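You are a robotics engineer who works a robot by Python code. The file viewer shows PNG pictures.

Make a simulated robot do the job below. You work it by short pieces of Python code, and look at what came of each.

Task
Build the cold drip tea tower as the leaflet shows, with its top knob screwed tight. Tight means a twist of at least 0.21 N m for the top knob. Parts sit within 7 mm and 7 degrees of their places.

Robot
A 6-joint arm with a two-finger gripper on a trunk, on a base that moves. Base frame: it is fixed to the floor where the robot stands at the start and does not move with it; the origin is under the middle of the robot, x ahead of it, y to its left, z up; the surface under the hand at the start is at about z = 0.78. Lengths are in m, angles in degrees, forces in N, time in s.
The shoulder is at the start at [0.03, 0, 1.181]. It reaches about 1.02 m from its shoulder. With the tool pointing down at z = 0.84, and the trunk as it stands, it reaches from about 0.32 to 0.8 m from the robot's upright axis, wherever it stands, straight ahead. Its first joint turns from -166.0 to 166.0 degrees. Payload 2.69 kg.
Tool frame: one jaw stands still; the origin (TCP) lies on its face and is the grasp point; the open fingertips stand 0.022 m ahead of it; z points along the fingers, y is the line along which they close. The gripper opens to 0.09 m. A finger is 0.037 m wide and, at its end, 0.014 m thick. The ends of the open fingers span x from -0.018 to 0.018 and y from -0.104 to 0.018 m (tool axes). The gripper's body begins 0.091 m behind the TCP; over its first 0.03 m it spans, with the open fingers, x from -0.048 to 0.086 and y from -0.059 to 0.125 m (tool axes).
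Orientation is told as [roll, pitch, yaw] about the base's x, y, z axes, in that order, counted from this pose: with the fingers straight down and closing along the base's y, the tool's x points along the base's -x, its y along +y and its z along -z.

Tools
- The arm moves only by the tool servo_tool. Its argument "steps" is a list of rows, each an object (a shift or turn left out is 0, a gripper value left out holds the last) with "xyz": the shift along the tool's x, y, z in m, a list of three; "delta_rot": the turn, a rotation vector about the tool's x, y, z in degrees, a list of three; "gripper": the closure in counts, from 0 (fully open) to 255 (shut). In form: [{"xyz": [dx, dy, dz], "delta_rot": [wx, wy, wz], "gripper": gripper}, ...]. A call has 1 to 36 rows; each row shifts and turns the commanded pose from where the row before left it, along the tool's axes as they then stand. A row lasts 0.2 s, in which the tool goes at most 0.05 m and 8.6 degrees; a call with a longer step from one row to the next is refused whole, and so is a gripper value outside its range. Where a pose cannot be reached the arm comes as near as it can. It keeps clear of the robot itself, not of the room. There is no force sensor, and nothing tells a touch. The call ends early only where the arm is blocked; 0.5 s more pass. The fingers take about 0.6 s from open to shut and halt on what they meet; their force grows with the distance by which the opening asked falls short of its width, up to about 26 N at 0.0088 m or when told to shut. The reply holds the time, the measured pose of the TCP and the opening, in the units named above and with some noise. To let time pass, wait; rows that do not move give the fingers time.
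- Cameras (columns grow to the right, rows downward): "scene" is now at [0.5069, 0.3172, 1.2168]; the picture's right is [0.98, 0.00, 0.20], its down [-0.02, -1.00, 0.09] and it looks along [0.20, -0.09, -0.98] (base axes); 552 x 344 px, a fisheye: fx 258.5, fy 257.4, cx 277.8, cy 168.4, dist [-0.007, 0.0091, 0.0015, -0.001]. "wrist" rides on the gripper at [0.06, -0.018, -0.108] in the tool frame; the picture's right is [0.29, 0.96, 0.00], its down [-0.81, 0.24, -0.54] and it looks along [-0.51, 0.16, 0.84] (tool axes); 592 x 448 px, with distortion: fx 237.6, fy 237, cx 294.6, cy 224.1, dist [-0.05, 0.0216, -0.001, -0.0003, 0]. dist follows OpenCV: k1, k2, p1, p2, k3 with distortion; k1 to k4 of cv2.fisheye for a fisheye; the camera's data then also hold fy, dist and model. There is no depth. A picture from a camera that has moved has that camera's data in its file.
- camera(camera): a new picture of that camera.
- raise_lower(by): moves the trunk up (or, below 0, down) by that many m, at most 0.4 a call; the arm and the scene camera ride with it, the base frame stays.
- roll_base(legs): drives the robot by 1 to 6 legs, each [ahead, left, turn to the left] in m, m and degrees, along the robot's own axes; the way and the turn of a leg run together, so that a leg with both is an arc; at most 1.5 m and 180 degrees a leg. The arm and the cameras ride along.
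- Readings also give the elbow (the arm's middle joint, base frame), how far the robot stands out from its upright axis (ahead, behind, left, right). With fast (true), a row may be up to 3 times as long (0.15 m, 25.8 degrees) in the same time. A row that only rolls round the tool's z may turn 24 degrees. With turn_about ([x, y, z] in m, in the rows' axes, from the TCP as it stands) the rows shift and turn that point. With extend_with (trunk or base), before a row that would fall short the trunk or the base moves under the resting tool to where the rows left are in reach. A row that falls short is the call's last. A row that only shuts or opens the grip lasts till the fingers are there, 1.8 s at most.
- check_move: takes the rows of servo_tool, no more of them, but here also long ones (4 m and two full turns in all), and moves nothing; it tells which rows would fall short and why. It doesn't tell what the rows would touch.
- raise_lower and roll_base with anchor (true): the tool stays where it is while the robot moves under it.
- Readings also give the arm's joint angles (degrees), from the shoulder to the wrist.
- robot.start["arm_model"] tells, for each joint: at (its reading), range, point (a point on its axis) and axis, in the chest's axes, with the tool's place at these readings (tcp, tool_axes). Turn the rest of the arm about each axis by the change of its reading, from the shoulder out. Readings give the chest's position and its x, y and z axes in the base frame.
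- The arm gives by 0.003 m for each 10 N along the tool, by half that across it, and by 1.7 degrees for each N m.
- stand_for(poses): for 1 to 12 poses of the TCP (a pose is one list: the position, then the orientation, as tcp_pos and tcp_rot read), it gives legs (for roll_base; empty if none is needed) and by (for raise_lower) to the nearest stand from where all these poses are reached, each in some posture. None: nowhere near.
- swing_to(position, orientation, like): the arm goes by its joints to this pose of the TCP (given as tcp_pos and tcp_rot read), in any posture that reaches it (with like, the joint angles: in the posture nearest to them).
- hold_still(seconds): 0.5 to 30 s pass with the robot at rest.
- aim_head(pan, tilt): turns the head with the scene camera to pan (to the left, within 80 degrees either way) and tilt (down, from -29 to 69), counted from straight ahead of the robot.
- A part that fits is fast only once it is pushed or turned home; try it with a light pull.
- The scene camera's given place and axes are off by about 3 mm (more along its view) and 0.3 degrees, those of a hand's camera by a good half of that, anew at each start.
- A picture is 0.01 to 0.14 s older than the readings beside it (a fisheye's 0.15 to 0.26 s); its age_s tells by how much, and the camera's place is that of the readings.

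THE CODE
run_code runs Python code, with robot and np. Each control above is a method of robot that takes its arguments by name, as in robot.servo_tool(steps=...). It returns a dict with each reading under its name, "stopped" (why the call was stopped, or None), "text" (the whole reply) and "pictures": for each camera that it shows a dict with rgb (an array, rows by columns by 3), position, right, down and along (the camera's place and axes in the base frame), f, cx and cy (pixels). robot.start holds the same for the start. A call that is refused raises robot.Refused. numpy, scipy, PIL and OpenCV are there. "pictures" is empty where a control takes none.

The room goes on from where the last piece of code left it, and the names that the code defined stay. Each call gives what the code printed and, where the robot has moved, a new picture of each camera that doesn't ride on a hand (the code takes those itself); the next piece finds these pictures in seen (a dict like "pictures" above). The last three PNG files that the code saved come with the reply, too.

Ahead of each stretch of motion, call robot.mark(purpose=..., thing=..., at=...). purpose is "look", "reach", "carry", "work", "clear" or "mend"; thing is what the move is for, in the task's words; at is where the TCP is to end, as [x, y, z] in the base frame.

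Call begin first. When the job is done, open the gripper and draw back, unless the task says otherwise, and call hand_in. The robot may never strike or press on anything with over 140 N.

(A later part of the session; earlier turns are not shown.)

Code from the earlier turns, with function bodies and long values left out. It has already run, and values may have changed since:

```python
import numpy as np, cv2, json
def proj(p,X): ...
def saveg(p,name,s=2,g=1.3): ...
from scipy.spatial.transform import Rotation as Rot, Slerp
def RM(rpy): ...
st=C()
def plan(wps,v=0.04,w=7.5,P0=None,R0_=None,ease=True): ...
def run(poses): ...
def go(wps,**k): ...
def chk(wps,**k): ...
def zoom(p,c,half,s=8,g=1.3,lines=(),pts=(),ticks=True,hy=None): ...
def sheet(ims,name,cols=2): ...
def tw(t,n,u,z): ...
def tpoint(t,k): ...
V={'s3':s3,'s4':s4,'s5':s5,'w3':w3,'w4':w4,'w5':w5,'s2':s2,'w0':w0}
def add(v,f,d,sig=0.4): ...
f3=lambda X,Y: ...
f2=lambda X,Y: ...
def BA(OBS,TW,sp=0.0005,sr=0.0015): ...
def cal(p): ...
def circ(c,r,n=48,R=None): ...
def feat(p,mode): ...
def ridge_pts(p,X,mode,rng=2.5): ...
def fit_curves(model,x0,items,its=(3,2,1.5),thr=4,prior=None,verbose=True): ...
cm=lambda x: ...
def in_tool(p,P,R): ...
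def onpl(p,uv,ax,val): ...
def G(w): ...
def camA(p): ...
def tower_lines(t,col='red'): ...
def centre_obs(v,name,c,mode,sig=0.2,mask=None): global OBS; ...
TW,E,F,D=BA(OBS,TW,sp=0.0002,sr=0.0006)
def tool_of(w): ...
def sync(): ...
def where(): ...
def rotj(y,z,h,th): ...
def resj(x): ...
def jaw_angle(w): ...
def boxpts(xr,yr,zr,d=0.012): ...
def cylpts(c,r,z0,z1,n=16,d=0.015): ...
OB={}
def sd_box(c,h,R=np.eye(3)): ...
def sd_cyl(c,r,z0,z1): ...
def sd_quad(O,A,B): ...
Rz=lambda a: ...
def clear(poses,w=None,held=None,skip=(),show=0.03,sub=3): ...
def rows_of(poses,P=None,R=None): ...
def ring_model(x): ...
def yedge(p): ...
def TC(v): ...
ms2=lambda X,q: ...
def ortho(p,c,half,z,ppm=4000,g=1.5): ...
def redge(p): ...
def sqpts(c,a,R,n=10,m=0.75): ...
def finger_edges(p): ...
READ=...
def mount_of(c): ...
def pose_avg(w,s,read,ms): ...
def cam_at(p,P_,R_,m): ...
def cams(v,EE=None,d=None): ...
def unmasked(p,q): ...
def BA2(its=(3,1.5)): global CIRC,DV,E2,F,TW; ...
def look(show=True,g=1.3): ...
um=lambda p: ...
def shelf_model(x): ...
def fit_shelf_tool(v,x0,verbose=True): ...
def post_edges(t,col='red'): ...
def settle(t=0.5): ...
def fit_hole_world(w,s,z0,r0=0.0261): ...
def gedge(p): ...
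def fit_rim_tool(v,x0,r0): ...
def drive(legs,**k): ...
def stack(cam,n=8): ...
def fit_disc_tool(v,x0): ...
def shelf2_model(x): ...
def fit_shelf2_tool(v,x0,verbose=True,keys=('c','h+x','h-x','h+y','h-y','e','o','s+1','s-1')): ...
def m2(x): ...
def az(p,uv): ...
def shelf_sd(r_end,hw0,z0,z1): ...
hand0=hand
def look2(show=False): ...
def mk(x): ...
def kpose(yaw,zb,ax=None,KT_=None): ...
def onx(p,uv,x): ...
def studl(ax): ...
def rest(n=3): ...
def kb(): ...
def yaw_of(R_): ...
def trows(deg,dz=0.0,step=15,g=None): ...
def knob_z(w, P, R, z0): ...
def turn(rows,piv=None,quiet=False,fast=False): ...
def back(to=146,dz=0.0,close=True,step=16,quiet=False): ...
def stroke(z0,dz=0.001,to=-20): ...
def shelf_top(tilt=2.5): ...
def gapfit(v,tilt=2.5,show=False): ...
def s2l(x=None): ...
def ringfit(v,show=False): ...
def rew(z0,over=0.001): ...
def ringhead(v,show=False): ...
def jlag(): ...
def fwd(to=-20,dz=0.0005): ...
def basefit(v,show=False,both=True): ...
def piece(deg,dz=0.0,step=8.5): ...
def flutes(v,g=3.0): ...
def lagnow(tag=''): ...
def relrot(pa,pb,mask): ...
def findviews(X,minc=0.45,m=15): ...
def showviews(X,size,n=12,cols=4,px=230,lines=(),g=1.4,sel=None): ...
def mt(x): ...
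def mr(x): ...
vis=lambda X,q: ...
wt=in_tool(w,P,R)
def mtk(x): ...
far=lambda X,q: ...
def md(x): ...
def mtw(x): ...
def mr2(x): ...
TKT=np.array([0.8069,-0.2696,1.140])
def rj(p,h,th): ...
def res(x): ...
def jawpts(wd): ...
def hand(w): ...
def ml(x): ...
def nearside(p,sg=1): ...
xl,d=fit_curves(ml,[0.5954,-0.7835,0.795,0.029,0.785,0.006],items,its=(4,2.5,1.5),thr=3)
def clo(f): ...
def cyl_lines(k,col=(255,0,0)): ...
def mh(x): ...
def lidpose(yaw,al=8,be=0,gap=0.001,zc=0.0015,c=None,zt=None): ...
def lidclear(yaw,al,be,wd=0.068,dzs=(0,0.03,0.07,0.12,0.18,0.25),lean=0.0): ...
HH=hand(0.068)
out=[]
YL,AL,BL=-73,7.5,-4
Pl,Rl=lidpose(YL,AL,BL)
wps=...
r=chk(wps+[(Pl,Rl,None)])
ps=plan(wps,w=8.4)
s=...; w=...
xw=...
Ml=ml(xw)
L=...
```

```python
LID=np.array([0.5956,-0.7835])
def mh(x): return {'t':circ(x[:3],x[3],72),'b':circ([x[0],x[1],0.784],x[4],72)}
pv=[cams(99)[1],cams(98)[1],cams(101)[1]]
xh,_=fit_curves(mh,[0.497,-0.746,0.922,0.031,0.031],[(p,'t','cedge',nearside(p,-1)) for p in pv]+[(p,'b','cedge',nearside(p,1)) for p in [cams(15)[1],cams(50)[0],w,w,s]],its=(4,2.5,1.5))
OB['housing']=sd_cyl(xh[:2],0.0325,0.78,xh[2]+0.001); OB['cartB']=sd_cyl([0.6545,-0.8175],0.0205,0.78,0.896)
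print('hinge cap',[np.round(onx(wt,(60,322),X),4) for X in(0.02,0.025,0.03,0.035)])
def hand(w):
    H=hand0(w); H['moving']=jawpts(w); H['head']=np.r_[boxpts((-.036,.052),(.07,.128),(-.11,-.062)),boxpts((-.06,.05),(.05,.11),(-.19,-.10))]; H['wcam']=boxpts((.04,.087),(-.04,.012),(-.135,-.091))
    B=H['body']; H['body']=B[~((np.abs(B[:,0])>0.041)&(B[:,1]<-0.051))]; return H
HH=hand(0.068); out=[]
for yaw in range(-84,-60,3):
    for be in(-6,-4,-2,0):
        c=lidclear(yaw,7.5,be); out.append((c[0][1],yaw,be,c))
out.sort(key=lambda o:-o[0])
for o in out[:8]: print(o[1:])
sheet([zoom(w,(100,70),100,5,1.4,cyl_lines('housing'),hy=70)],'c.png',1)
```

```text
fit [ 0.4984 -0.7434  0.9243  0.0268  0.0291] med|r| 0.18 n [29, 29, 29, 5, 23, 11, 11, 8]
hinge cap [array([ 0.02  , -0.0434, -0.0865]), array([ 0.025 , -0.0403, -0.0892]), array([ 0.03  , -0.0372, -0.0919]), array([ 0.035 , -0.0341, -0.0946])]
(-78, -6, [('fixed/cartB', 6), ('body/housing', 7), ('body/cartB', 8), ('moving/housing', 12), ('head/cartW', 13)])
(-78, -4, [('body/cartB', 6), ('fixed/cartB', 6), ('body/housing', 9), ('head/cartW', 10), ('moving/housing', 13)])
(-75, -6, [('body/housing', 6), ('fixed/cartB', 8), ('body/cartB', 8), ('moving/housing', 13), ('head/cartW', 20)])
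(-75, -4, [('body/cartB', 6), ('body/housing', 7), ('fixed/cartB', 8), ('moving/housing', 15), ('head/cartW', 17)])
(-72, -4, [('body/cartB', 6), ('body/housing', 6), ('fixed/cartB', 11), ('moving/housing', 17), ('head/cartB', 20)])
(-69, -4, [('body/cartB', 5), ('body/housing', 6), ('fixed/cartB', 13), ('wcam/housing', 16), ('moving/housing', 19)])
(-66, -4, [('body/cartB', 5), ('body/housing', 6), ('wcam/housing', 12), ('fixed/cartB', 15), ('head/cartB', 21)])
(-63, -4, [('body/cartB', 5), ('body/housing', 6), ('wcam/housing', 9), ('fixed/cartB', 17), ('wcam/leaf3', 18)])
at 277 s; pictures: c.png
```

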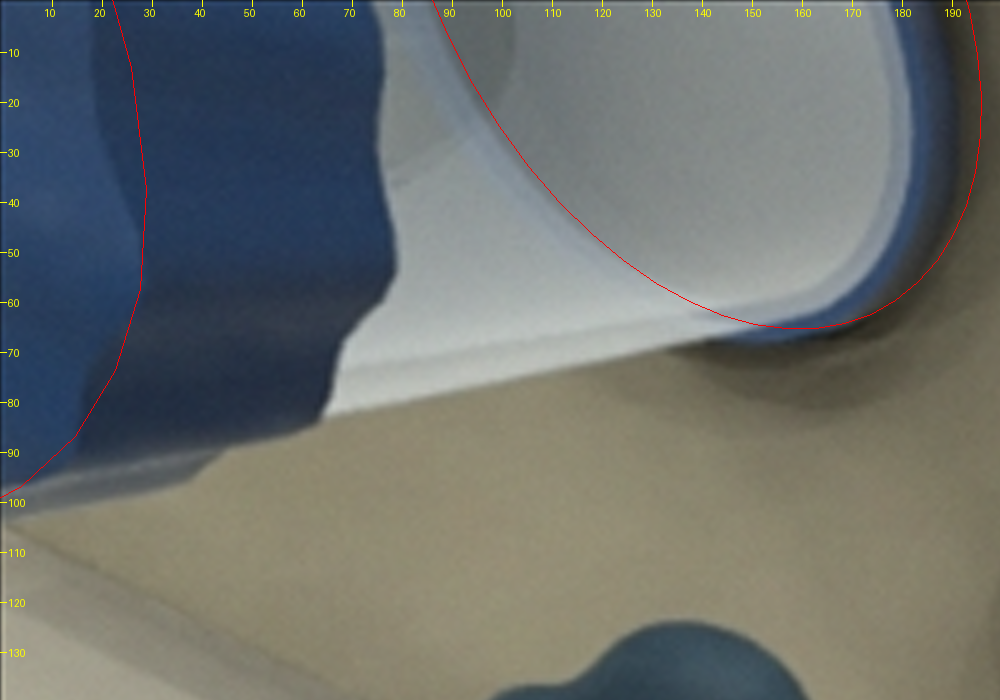

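```python
RL=0.0288
Pl,Rl=lidpose(YL,AL,BL,gap=0.0015,zc=0.001); off=np.array([-0.0005,0.0003,0.001])
ps=plan([(Pl-off+[0.001,0.001,0.03],Rl,None,0.028),(Pl-off+[0,0,0.006],Rl,None,0.012)]); clear(ps,0.069,skip=('lid','table'))
run(ps); settle()
w,s,P,R=look2(False)
xw,_=fit_curves(ml,xw,[(w,'top','cedge',lambda X,q:(q[:,0]<283)&(q[:,0]>190)&(q[:,1]>190)),(w,'h','edge')],its=(4,2.5,1.5),thr=3,prior=lambda x:np.array([(x[2]-0.7972)*20000,(x[4]-0.784)*1000]))
print('target',Pl,'now',P)
Ml=ml(xw); L=[(Ml['top'],(255,0,0)),(Ml['bot'],(0,255,0)),(Ml['h'],(255,255,0))]
sheet([zoom(w,(225,175),100,5,1.6,L,hy=80),zoom(s,(350,250),125,4,2.0,L+cyl_lines('cartB')+cyl_lines('cartW'),hy=94)],'c.png',2); saveg(w,'a.png',2,1.5)
```

```text
6 rows; clear mm: [('body/housing', 8, 5), ('fixed/cartB', 10, 5), ('body/cartB', 10, 5), ('moving/housing', 14, 0), ('head/cartW', 20, 5), ('wcam/housing', 23, 5), ('head/cartB', 24, 5)]
t 278.3 tcp [0.6236, -0.7747, 0.8118] [7.4, -3.8, -73.1] w 0.0696 J [46.4, 74.3, 0.0, 54.2, 7.1, 44.8, 21.0] out [0.676, 0.27, 0.27, 0.587] stopped None
   meas-cmd mm [-0.1 -0.   0.6] deg [ 0.16  0.15 -0.11]
t 278.8 tcp [0.6236, -0.7744, 0.8121] [7.5, -3.9, -73.3] w 0.0696 J [46.4, 74.3, 0.0, 54.3, 7.1, 44.7, 21.0] out [0.676, 0.27, 0.27, 0.586] stopped None
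   meas-cmd mm [-0.1  0.3  0.9] deg [ 0.1   0.03 -0.3 ]
view 103 pose [ 0.6246 -0.7749  0.8118] [  7.44  -3.84 -73.21] pose-cmd mm [ 0.9 -0.2  0.6] deg [ 0.14  0.1  -0.21]
fit [ 0.5966 -0.7841  0.7972  0.0281  0.784   0.0069] med|r| 0.21 n [25, 30]
target [ 0.6232 -0.7744  0.8062] now [ 0.6246 -0.7749  0.8118]
at 279 s; pictures: scene, c.png, a.png
```

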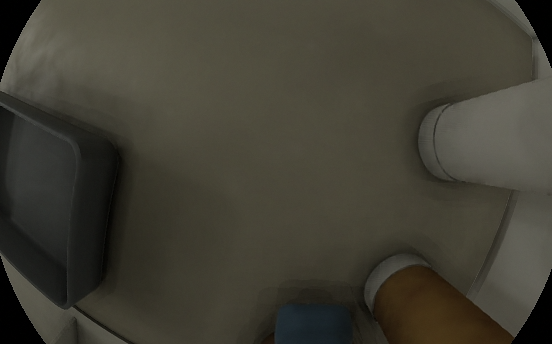

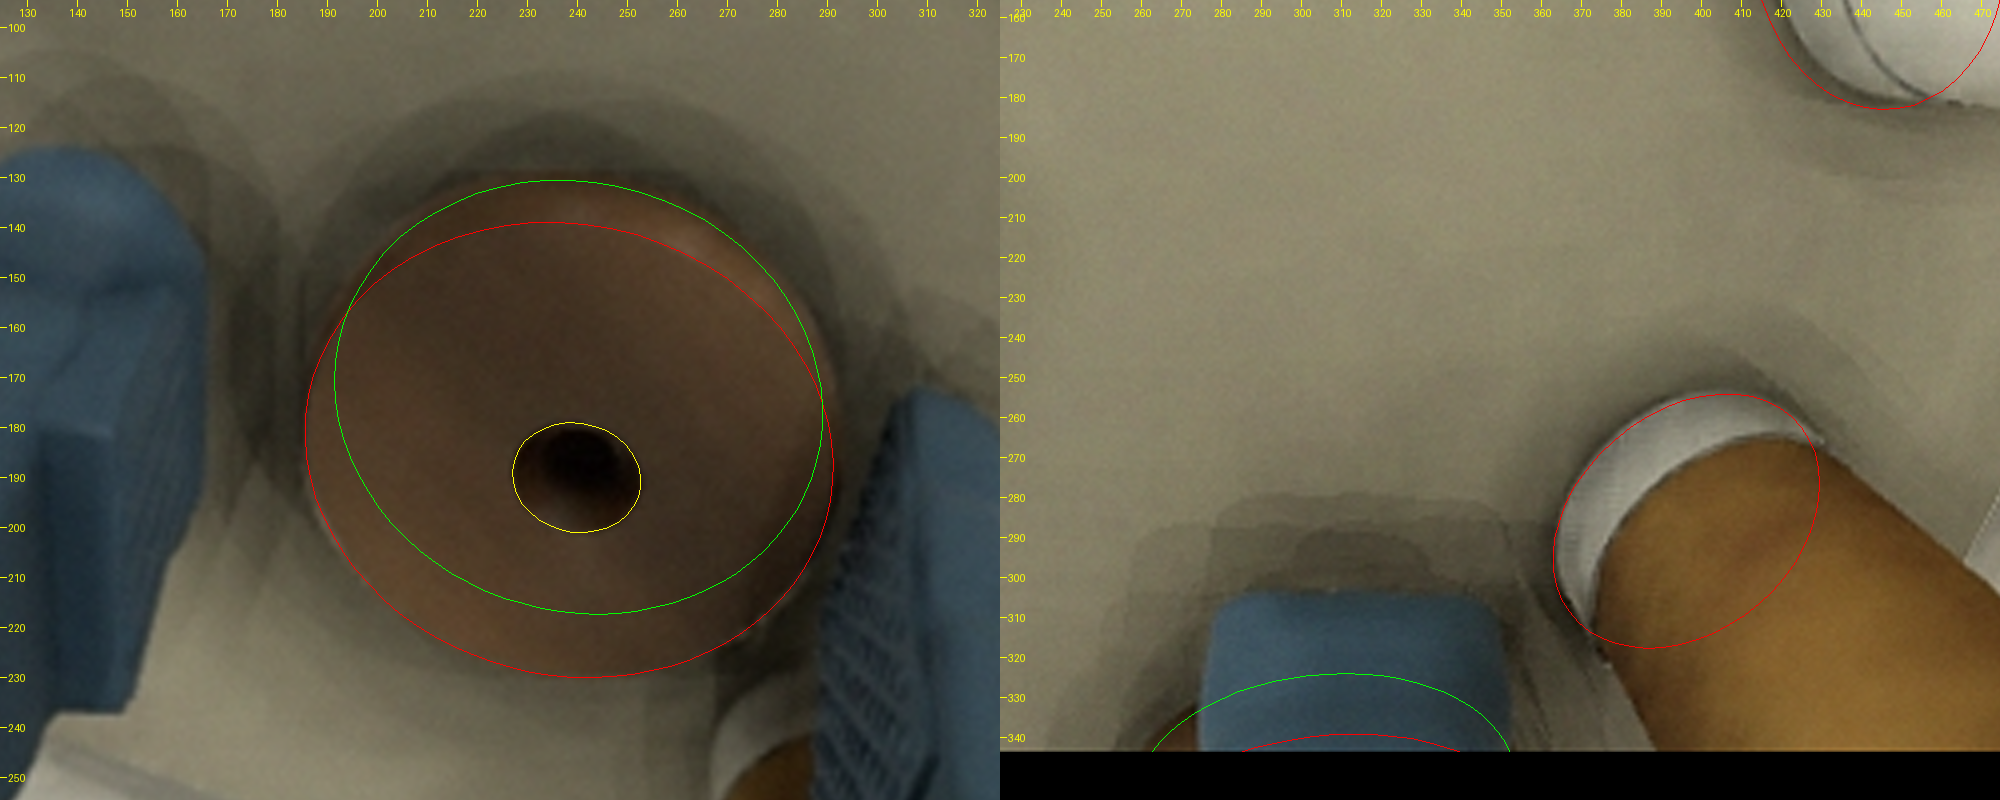

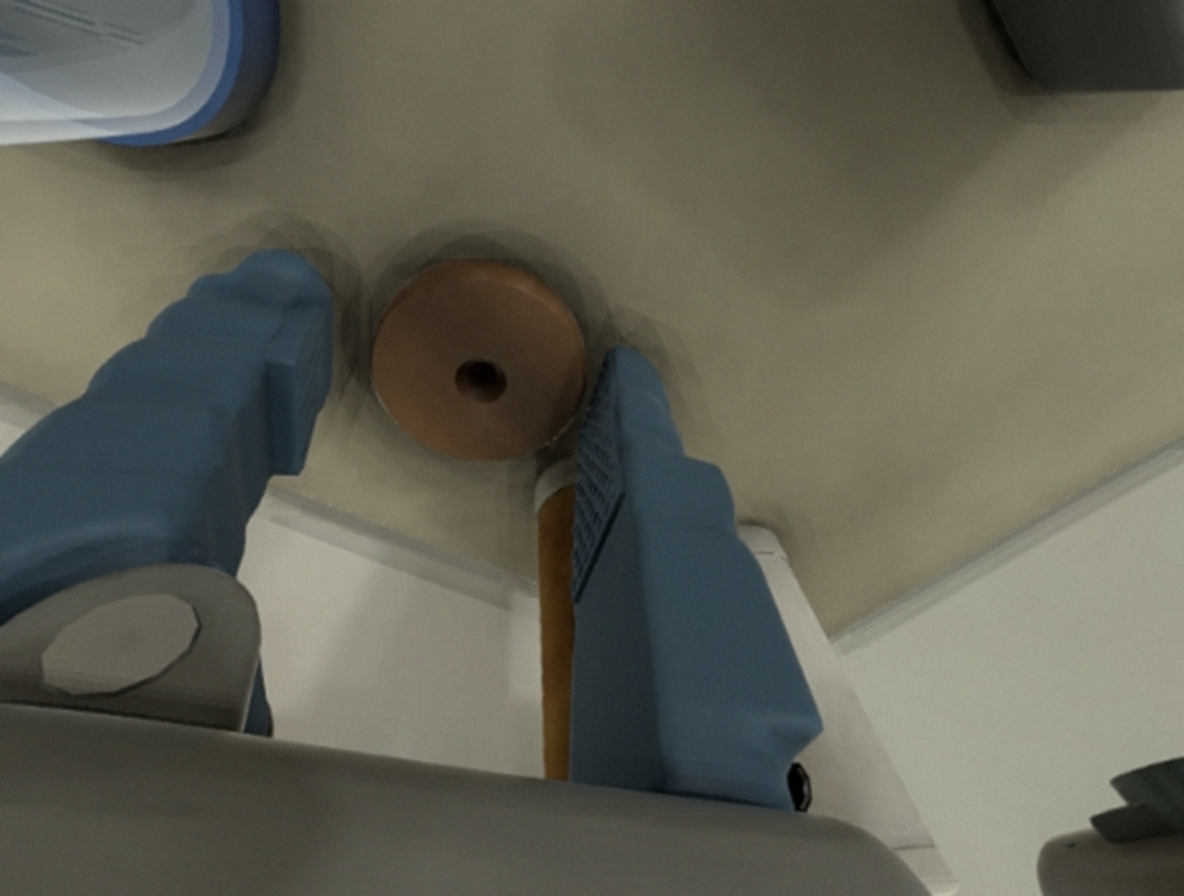

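```python
go([(st.P+[-0.0007,-0.0002,-0.0062],None,None,0.0032)])
go([(None,None,G(0.060)),(None,None,255)]); settle()
w,s,P,R=look2(False); wa=w
xw2,_=fit_curves(ml,xw,[(w,'top','cedge',lambda X,q:(q[:,0]<283)&(q[:,0]>190)&(q[:,1]>190)),(w,'h','edge')],its=(4,2.5,1.5),thr=3,prior=lambda x:np.array([(x[3]-0.0281)*20000,(x[4]-0.784)*1000]))
Ml=ml(xw2); L=[(Ml['top'],(255,0,0)),(Ml['h'],(255,255,0))]
sheet([zoom(w,(230,180),90,5,1.8,L,hy=75),zoom(w,(230,180),90,5,1.8,hy=75)],'c.png',2)
```

```text
t 279.6 tcp [0.6237, -0.7749, 0.807] [7.5, -4.1, -73.1] w 0.0696 J [46.4, 74.8, 0.0, 54.0, 7.2, 44.3, 20.9] out [0.676, 0.27, 0.27, 0.586] stopped None
   meas-cmd mm [ 0.7 -0.   2. ] deg [-0.1  -0.03 -0.1 ]
t 280.9 tcp [0.6234, -0.7751, 0.8069] [7.5, -4.2, -73.1] w 0.0575 J [46.4, 74.7, 0.0, 54.2, 6.9, 44.1, 21.1] out [0.676, 0.27, 0.27, 0.585] stopped None
   meas-cmd mm [ 0.4 -0.2  1.9] deg [-0.19 -0.06 -0.1 ]
t 281.4 tcp [0.6245, -0.7756, 0.8062] [7.3, -4.3, -73.2] w 0.058 J [46.4, 74.7, 0.0, 54.3, 6.8, 44.0, 21.1] out [0.675, 0.27, 0.27, 0.585] stopped None
   meas-cmd mm [ 1.5 -0.7  1.2] deg [-0.35  0.1  -0.21]
view 104 pose [ 0.6237 -0.7751  0.8066] [  7.32  -4.24 -73.19] pose-cmd mm [ 0.7 -0.2  1.6] deg [-0.28  0.1  -0.21]
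fit [ 0.5975 -0.783   0.7977  0.0281  0.784   0.0068] med|r| 0.2 n [25, 30]
at 281 s; pictures: scene, c.png
```

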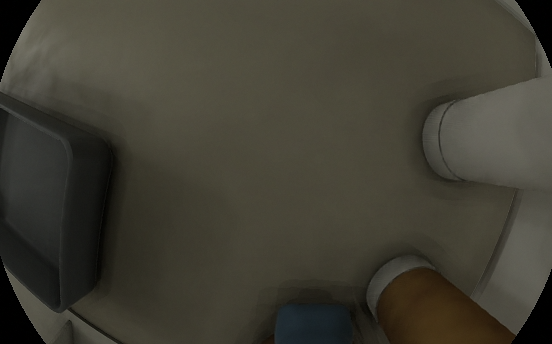

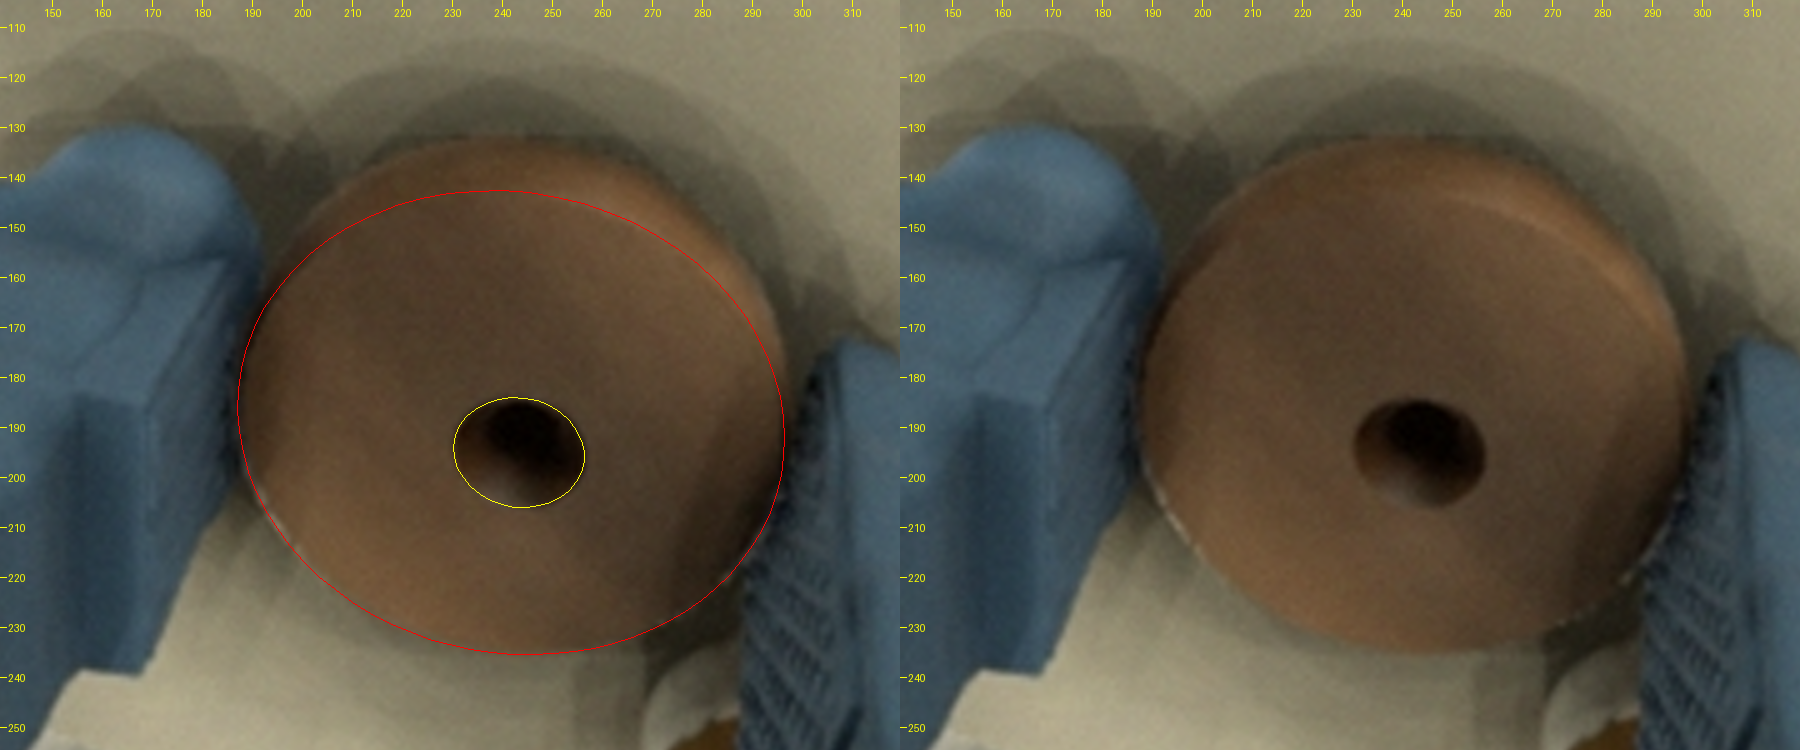

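```python
R104,P104=R.copy(),P.copy()
robot.mark(purpose='carry',thing='lid',at=[0.779,-0.262,1.165])
go([(st.P+[0,0.001,0.022],None,None,0.011)]); settle()
w,s,P,R=look2(False); wt=in_tool(w,P,R)
c0=R104.T@(xw2[:3]-P104); n0=R104.T@[0,0,-1.0]; print('lid in tool',c0,n0)
def Rn(a,b): return Rot.from_rotvec([a,b,0]).as_matrix()
def mlt(x):
    Rr=Rn(x[3],x[4]); return {'top':circ(x[:3],0.0281,72,Rr),'h':circ(x[:3],0.0068,32,Rr),'bot':circ(x[:3]+Rr[:,2]*x[5],0.0288,72,Rr)}
a0=[-np.arctan2(n0[1],n0[2]),np.arctan2(n0[0],n0[2])]
def lidtool(wt):
    x,_=fit_curves(mlt,np.r_[c0,a0,0.013],[(wt,'top','cedge',lambda X,q:(q[:,0]<283)&(q[:,0]>190)&(q[:,1]>195)),(wt,'top','edge',lambda X,q:(q[:,0]<290)&(q[:,0]>245)&(q[:,1]<170)),(wt,'h','edge'),(wt,'bot','cedge',lambda X,q:(q[:,1]<160))],its=(3,2,1.5),thr=2.5); print('tilt',np.degrees(x[3:5]),'expected',np.degrees(a0)); return x
xa=lidtool(in_tool(wa,P104,R104)); xlt=lidtool(wt)
Ml=mlt(xlt); L=[(Ml[k],(255,0,0)) for k in Ml]
sheet([zoom(wa,(230,180),90,5,1.8,hy=75),zoom(wt,(230,180),90,5,1.8,hy=75),zoom(wt,(230,180),90,5,1.8,L,hy=75),zoom(s,(310,305),60,7,2.4,hy=39)],'c.png',2)
```

```text
t 283.2 tcp [0.6226, -0.7749, 0.8273] [7.4, -4.1, -73.2] w 0.058 J [46.4, 72.4, 0.0, 55.8, 6.9, 44.9, 21.1] out [0.676, 0.27, 0.27, 0.585] stopped None
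   meas-cmd mm [-0.4 -1.   0.3] deg [-0.12  0.07 -0.21]
t 283.7 tcp [0.6226, -0.7749, 0.8276] [7.4, -4.1, -73.2] w 0.058 J [46.4, 72.4, 0.0, 55.8, 6.9, 44.9, 21.1] out [0.676, 0.27, 0.27, 0.585] stopped None
   meas-cmd mm [-0.4 -1.   0.6] deg [-0.12  0.07 -0.21]
view 105 pose [ 0.6234 -0.7748  0.8274] [  7.38  -4.07 -73.19] pose-cmd mm [ 0.4 -0.9  0.3] deg [-0.11  0.1  -0.2 ]
lid in tool [ 0.0007 -0.0283  0.0053] [ 0.0739 -0.1271  0.9891]
fit [ 0.0008 -0.0283  0.0047  0.1261  0.099   0.0138] med|r| 0.26 n [26, 10, 31, 21]
tilt [7.2274 5.6705] expected [7.3239 4.2712]
fit [-0.0001 -0.0284  0.0067  0.1196  0.0746  0.0149] med|r| 0.22 n [27, 11, 31, 21]
tilt [6.8525 4.2734] expected [7.3239 4.2712]
at 284 s; pictures: scene, c.png
```

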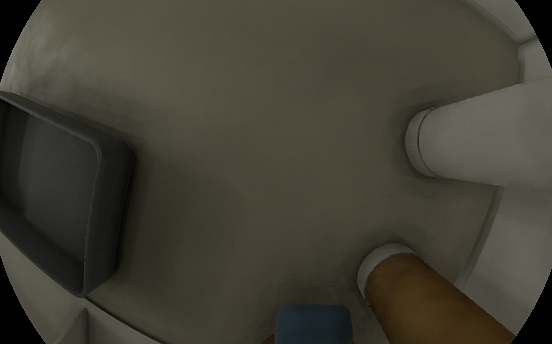

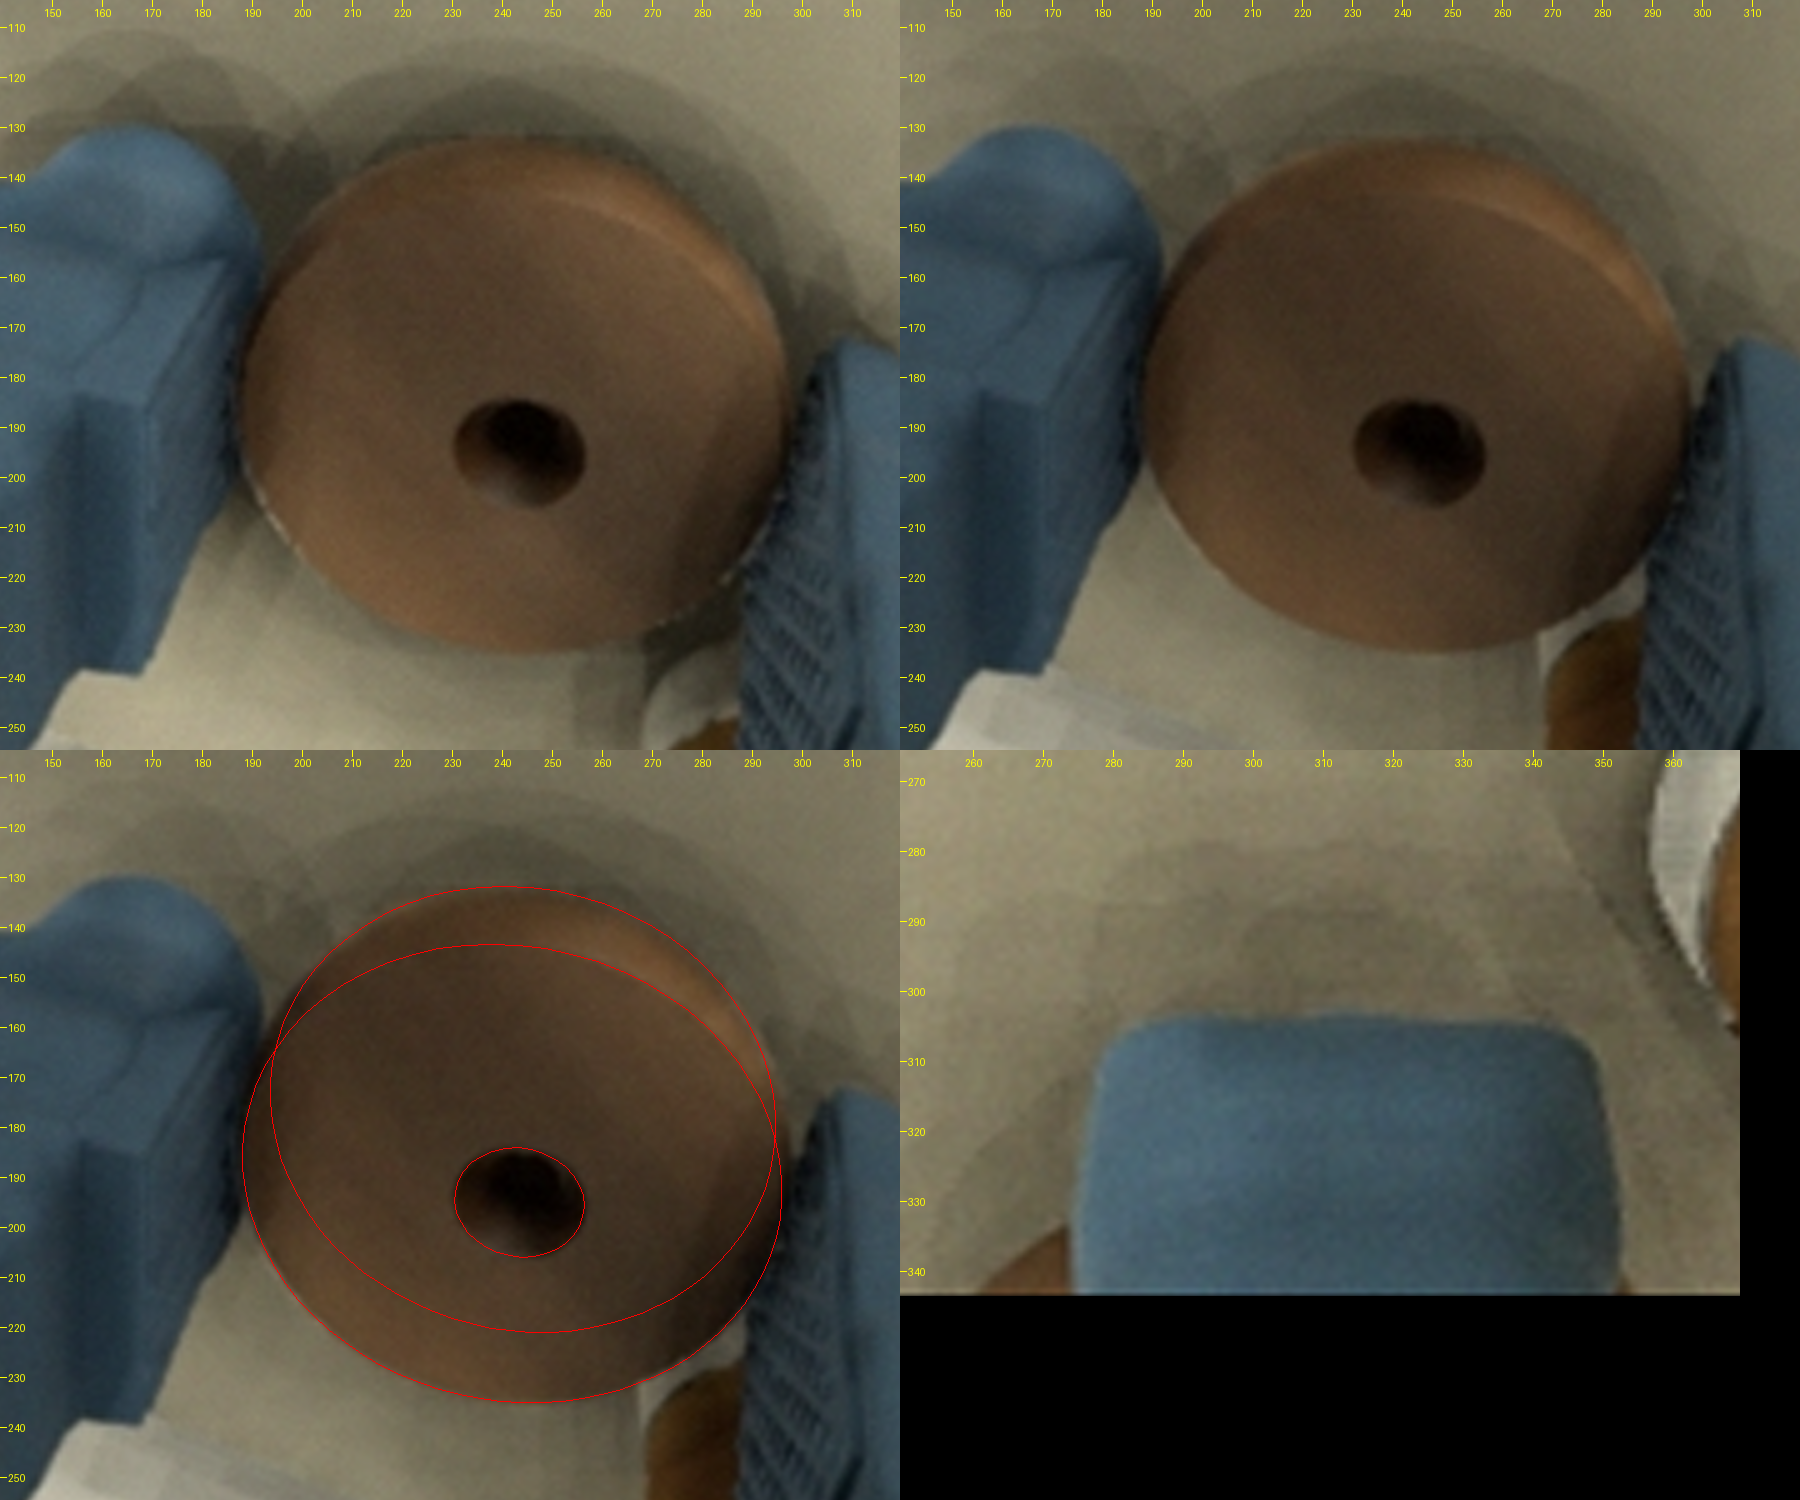

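```python
LC=c0.copy(); LN=n0.copy()          # top centre and downward normal, tool axes
RLv=Rz(73.19)@R104                  # hand with the lid level, at yaw 0
def lid_at(yaw,ztop,c=None):
    c=TKT if c is None else c; R_=Rz(yaw)@RLv; return np.r_[c[:2],ztop]-R_@LC,R_
heldL=np.concatenate([circ(LC+LN*d,0.029,24,Rn(*a0)) for d in(0,0.016)])
Ph,Rh=lid_at(10,1.140+0.016+0.047)
wps=[(st.P+[0.001,0.004,0.07],None,None,0.035),([0.635,-0.755,0.99],None,None,0.045),([0.70,-0.60,1.14],Rz(-35)@RLv,None,0.048),([0.785,-0.33,1.215],Rz(4)@RLv,None,0.048),(Ph,Rh,None,0.032)]
r=chk(wps); ps=plan(wps,w=8); clear(ps,0.058,heldL,skip=('lid',))
if 'every row' in r['text']:
    run(ps); settle(); w,s,P,R=look2(True); print('lid top',P+R@LC,'normal',R@LN)
```

```text
every row is in reach
21 rows; clear mm: [('body/housing', 10, 0), ('fixed/cartB', 11, 0), ('moving/housing', 17, 1), ('held/cartB', 19, 0), ('wcam/housing', 25, 0), ('head/cartW', 27, 0), ('held/table', 29, 0)]
t 289.1 tcp [0.8016, -0.243, 1.2101] [7.4, -4.0, 9.8] w 0.058 J [2.4, 44.2, 0.0, 51.0, 8.2, 82.2, -14.2] out [0.777, 0.27, 0.27, 0.27] stopped None
   meas-cmd mm [-0.5 -0.4 -1.8] deg [ 0.03  0.25 -0.19]
t 289.6 tcp [0.8034, -0.2432, 1.2117] [7.4, -4.0, 9.8] w 0.058 J [2.3, 44.3, 0.0, 50.8, 8.2, 82.4, -14.2] out [0.777, 0.27, 0.27, 0.27] stopped None
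   meas-cmd mm [ 1.3 -0.6 -0.2] deg [ 0.03  0.25 -0.19]
view 106 pose [ 0.8031 -0.2429  1.2115] [ 7.36 -4.1   9.84] pose-cmd mm [ 1.  -0.3 -0.4] deg [ 0.01  0.14 -0.15]
lid top [ 0.8078 -0.2699  1.2026] normal [-0.0025  0.0002 -1.    ]
at 290 s; pictures: scene, a.png, b.png
```

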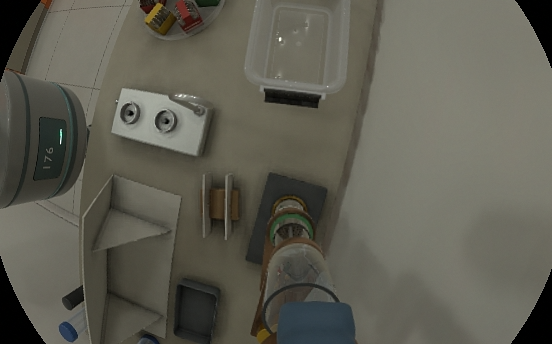

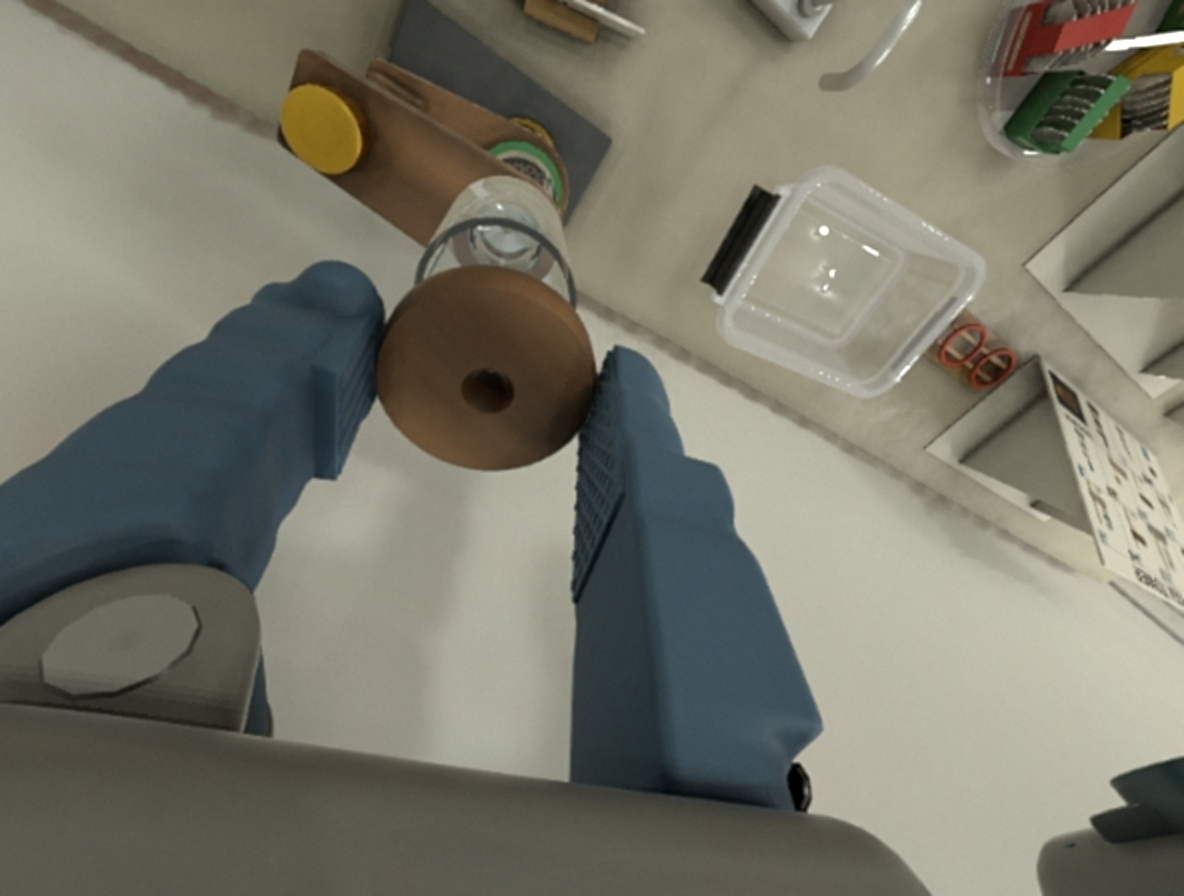

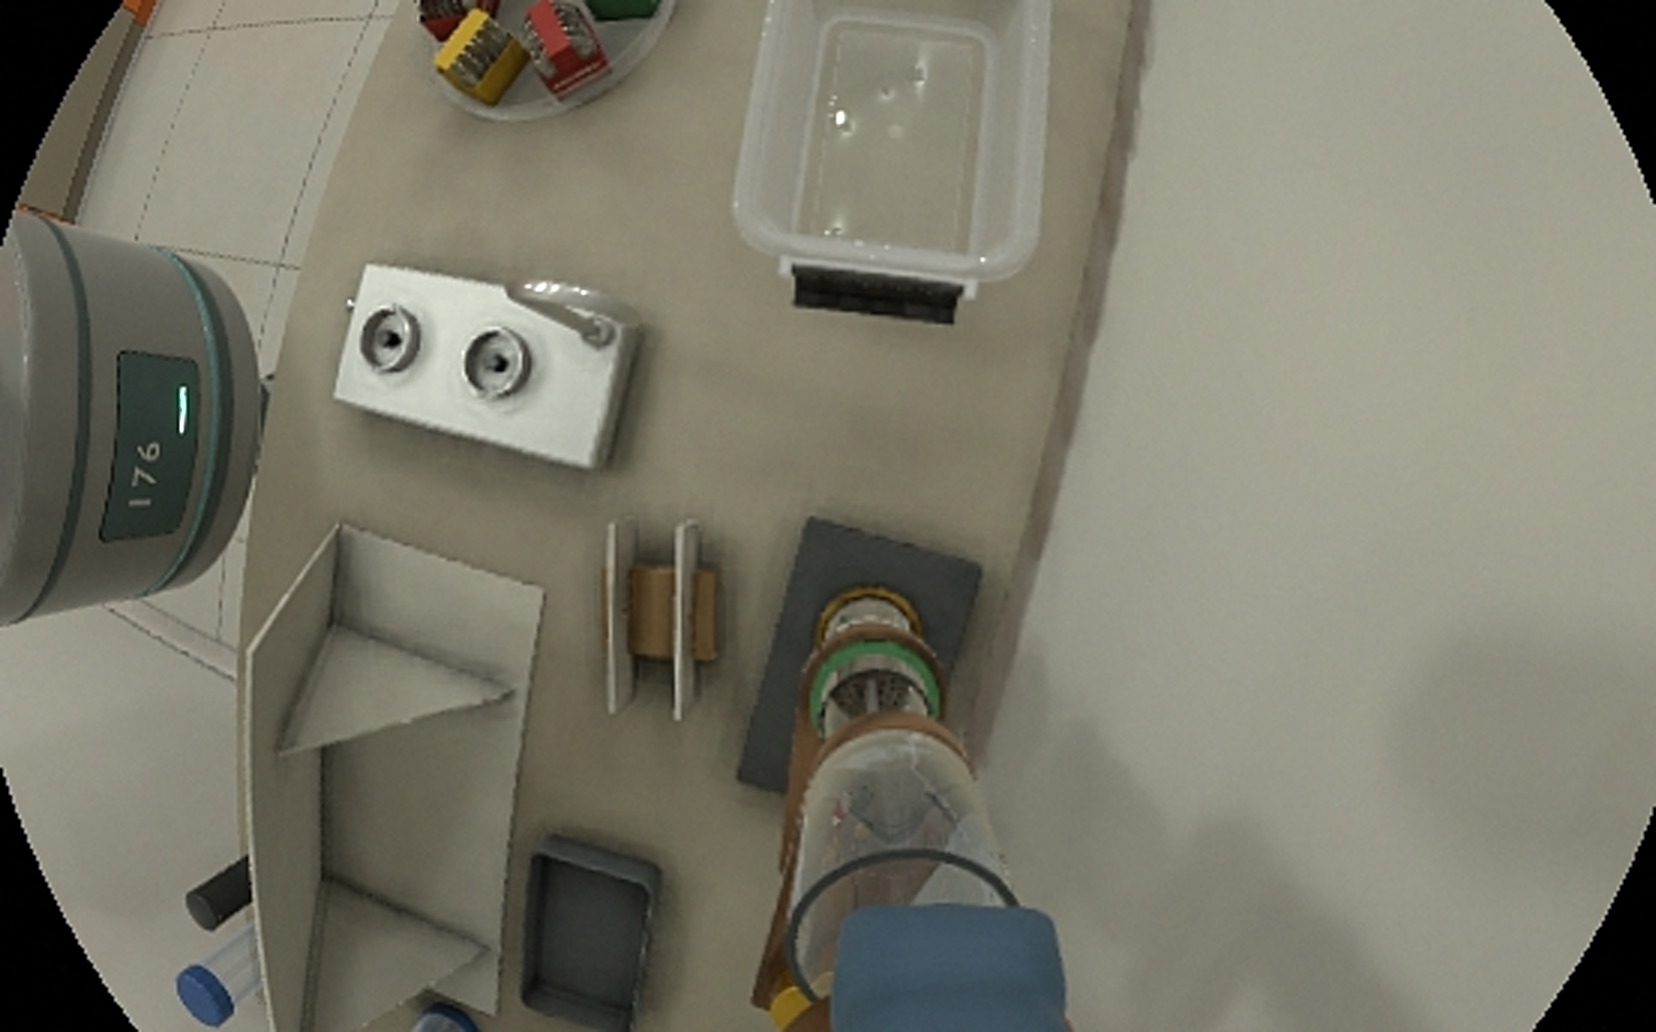

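```python
wt=in_tool(w,P,R); xlt=lidtool(wt)
visw=lambda X,q:(q[:,1]<132+0.55*np.maximum(0,np.abs(q[:,0]-243)-20))
viss=lambda X,q:(q[:,1]<299)|((q[:,0]<274)&(q[:,1]<325))
xr,_=fit_curves(mr,[0.8069,-0.2696,1.140,0.0283],[(w,'rim','dark',visw),(s,'rim','dark',viss)],its=(4,2.5,1.5))
xr_w,_=fit_curves(mr,xr,[(w,'rim','dark',visw)],its=(2,1.5),prior=lambda x:np.array([(x[2]-xr[2])*1e5]))
xr_s,_=fit_curves(mr,xr,[(s,'rim','dark',viss)],its=(2,1.5),prior=lambda x:np.array([(x[2]-xr[2])*1e5]))
b=basefit(106); t=dict(TW); t['x']+=b[0]; t['y']+=b[1]; t['yaw']+=b[2]; print('base ring',tpoint(t,'ring'))
def mg(x): return {'r':circ([x[0],x[1],0.812],x[2],60)}
xg,_=fit_curves(mg,[0.801,-0.27,0.0322],[(s,'r','yellow',lambda X,q:q[:,1]<207),(w,'r','yellow',lambda X,q:(q[:,1]<70)&(q[:,0]>255))],its=(3,2,1.5))
L=[(mr(xr)['rim'],(255,0,0)),(mg(xg)['r'],(0,255,255))]+[(circ([xg[0],xg[1],z],0.0297),(0,255,0)) for z in(1.06,1.14)]
sheet([zoom(w,(250,110),65,7,1.4,L),zoom(s,(297,258),70,6,1.6,L)],'c.png',2)
```

```text
fit [ 0.0007 -0.0283  0.005   0.1263  0.1069  0.0131] med|r| 0.19 n [26, 10, 33, 24]
tilt [7.2379 6.1229] expected [7.3239 4.2712]
fit [ 0.8068 -0.2706  1.1398  0.0273] med|r| 0.38 n [23, 33]
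fit [ 0.8065 -0.2708  1.1398  0.027 ] med|r| 0.25 n [26]
fit [ 0.8069 -0.2708  1.1398  0.0276] med|r| 0.3 n [34]
 base 106 d [-2.3  0.9] yaw -1.22 n 88
base ring [ 0.8008 -0.2673  0.8121]
fit [ 0.8018 -0.2688  0.0317] med|r| 0.09 n [23, 12]
at 290 s; pictures: c.png
```

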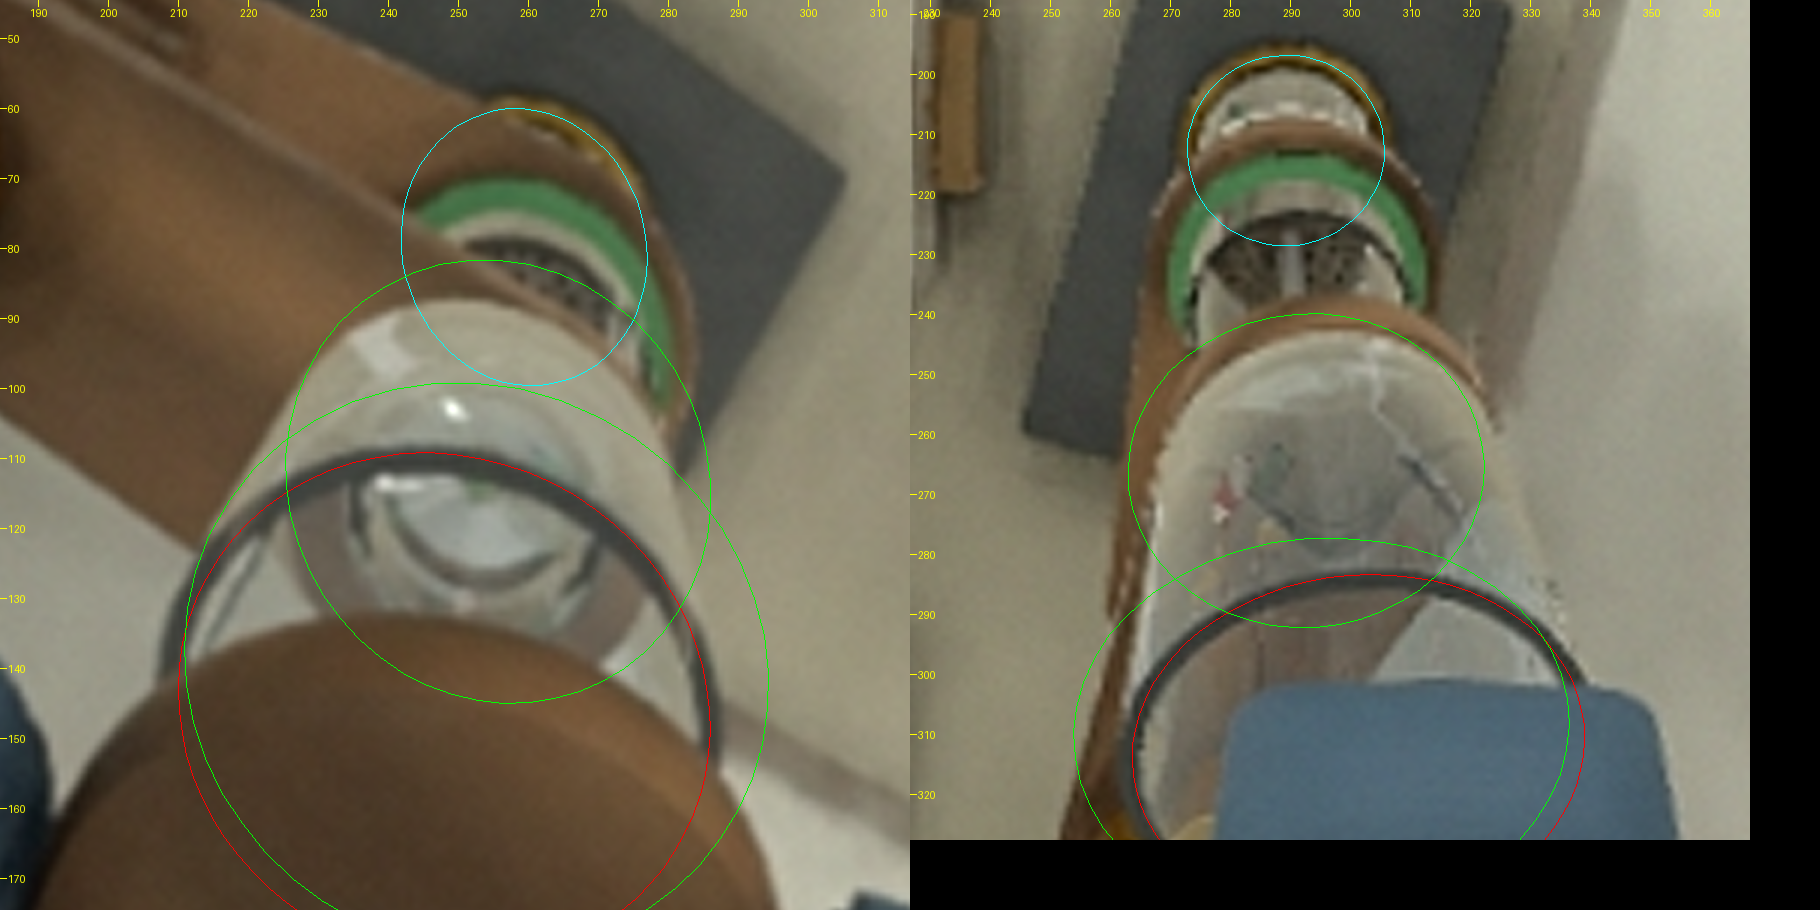

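```python
TKT=np.array([0.8067,-0.2707,1.140]); TG=TKT[:2]+[-0.0003,0]
lt=P+R@LC
go([(st.P+[TG[0]-lt[0]+0.0003,TG[1]-lt[1],1.140+0.0162+0.005-lt[2]],None,None,0.014)]); settle()
w,s,P,R=look2(False); lt=P+R@LC; print('lid top',lt,TG)
def msh(x): return {'sh':circ([x[0],x[1],1.0596],0.0295,72)}
xsh0,_=fit_curves(msh,[0.8068,-0.2705],[(cams(106)[0],'sh','cedge',lambda X,q:(q[:,1]<102)),(cams(106)[1],'sh','cedge',lambda X,q:(q[:,1]<256))],its=(3,2,1.5))
xsh,_=fit_curves(msh,[0.8068,-0.2705],[(w,'sh','cedge',lambda X,q:(q[:,1]<proj(w,X)[:,1].min()+14)),(s,'sh','cedge',lambda X,q:(q[:,1]<proj(s,X)[:,1].min()+14))],its=(3,2,1.5))
L=[(circ(TKT,0.0295),(255,0,0)),(msh(xsh)['sh'],(0,255,0))]
sheet([zoom(w,(245,160),75,6,1.4,L),zoom(s,(305,285),60,7,1.6,L)],'c.png',2)
```

```text
t 290.8 tcp [0.8009, -0.244, 1.1707] [7.4, -4.2, 9.9] w 0.058 J [2.5, 44.4, 0.0, 56.9, 8.4, 76.3, -15.2] out [0.776, 0.27, 0.27, 0.27] stopped None
   meas-cmd mm [-0.2 -0.6  0.2] deg [ 0.07  0.05 -0.09]
t 291.3 tcp [0.8012, -0.2436, 1.1705] [7.4, -4.1, 9.9] w 0.058 J [2.4, 44.4, 0.0, 56.8, 8.4, 76.3, -15.1] out [0.776, 0.27, 0.27, 0.27] stopped None
   meas-cmd mm [ 0.1 -0.2 -0. ] deg [ 0.05  0.15 -0.09]
view 107 pose [ 0.8019 -0.2434  1.1704] [ 7.42 -4.13  9.92] pose-cmd mm [ 0.8 -0.  -0.1] deg [ 0.07  0.12 -0.07]
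lid top [ 0.8066 -0.2704  1.1614] [ 0.8064 -0.2707]
fit [ 0.8077 -0.2705] med|r| 0.16 n [22, 20]
fit [ 0.8079 -0.2701] med|r| 0.17 n [20, 21]
at 291 s; pictures: scene, c.png
```

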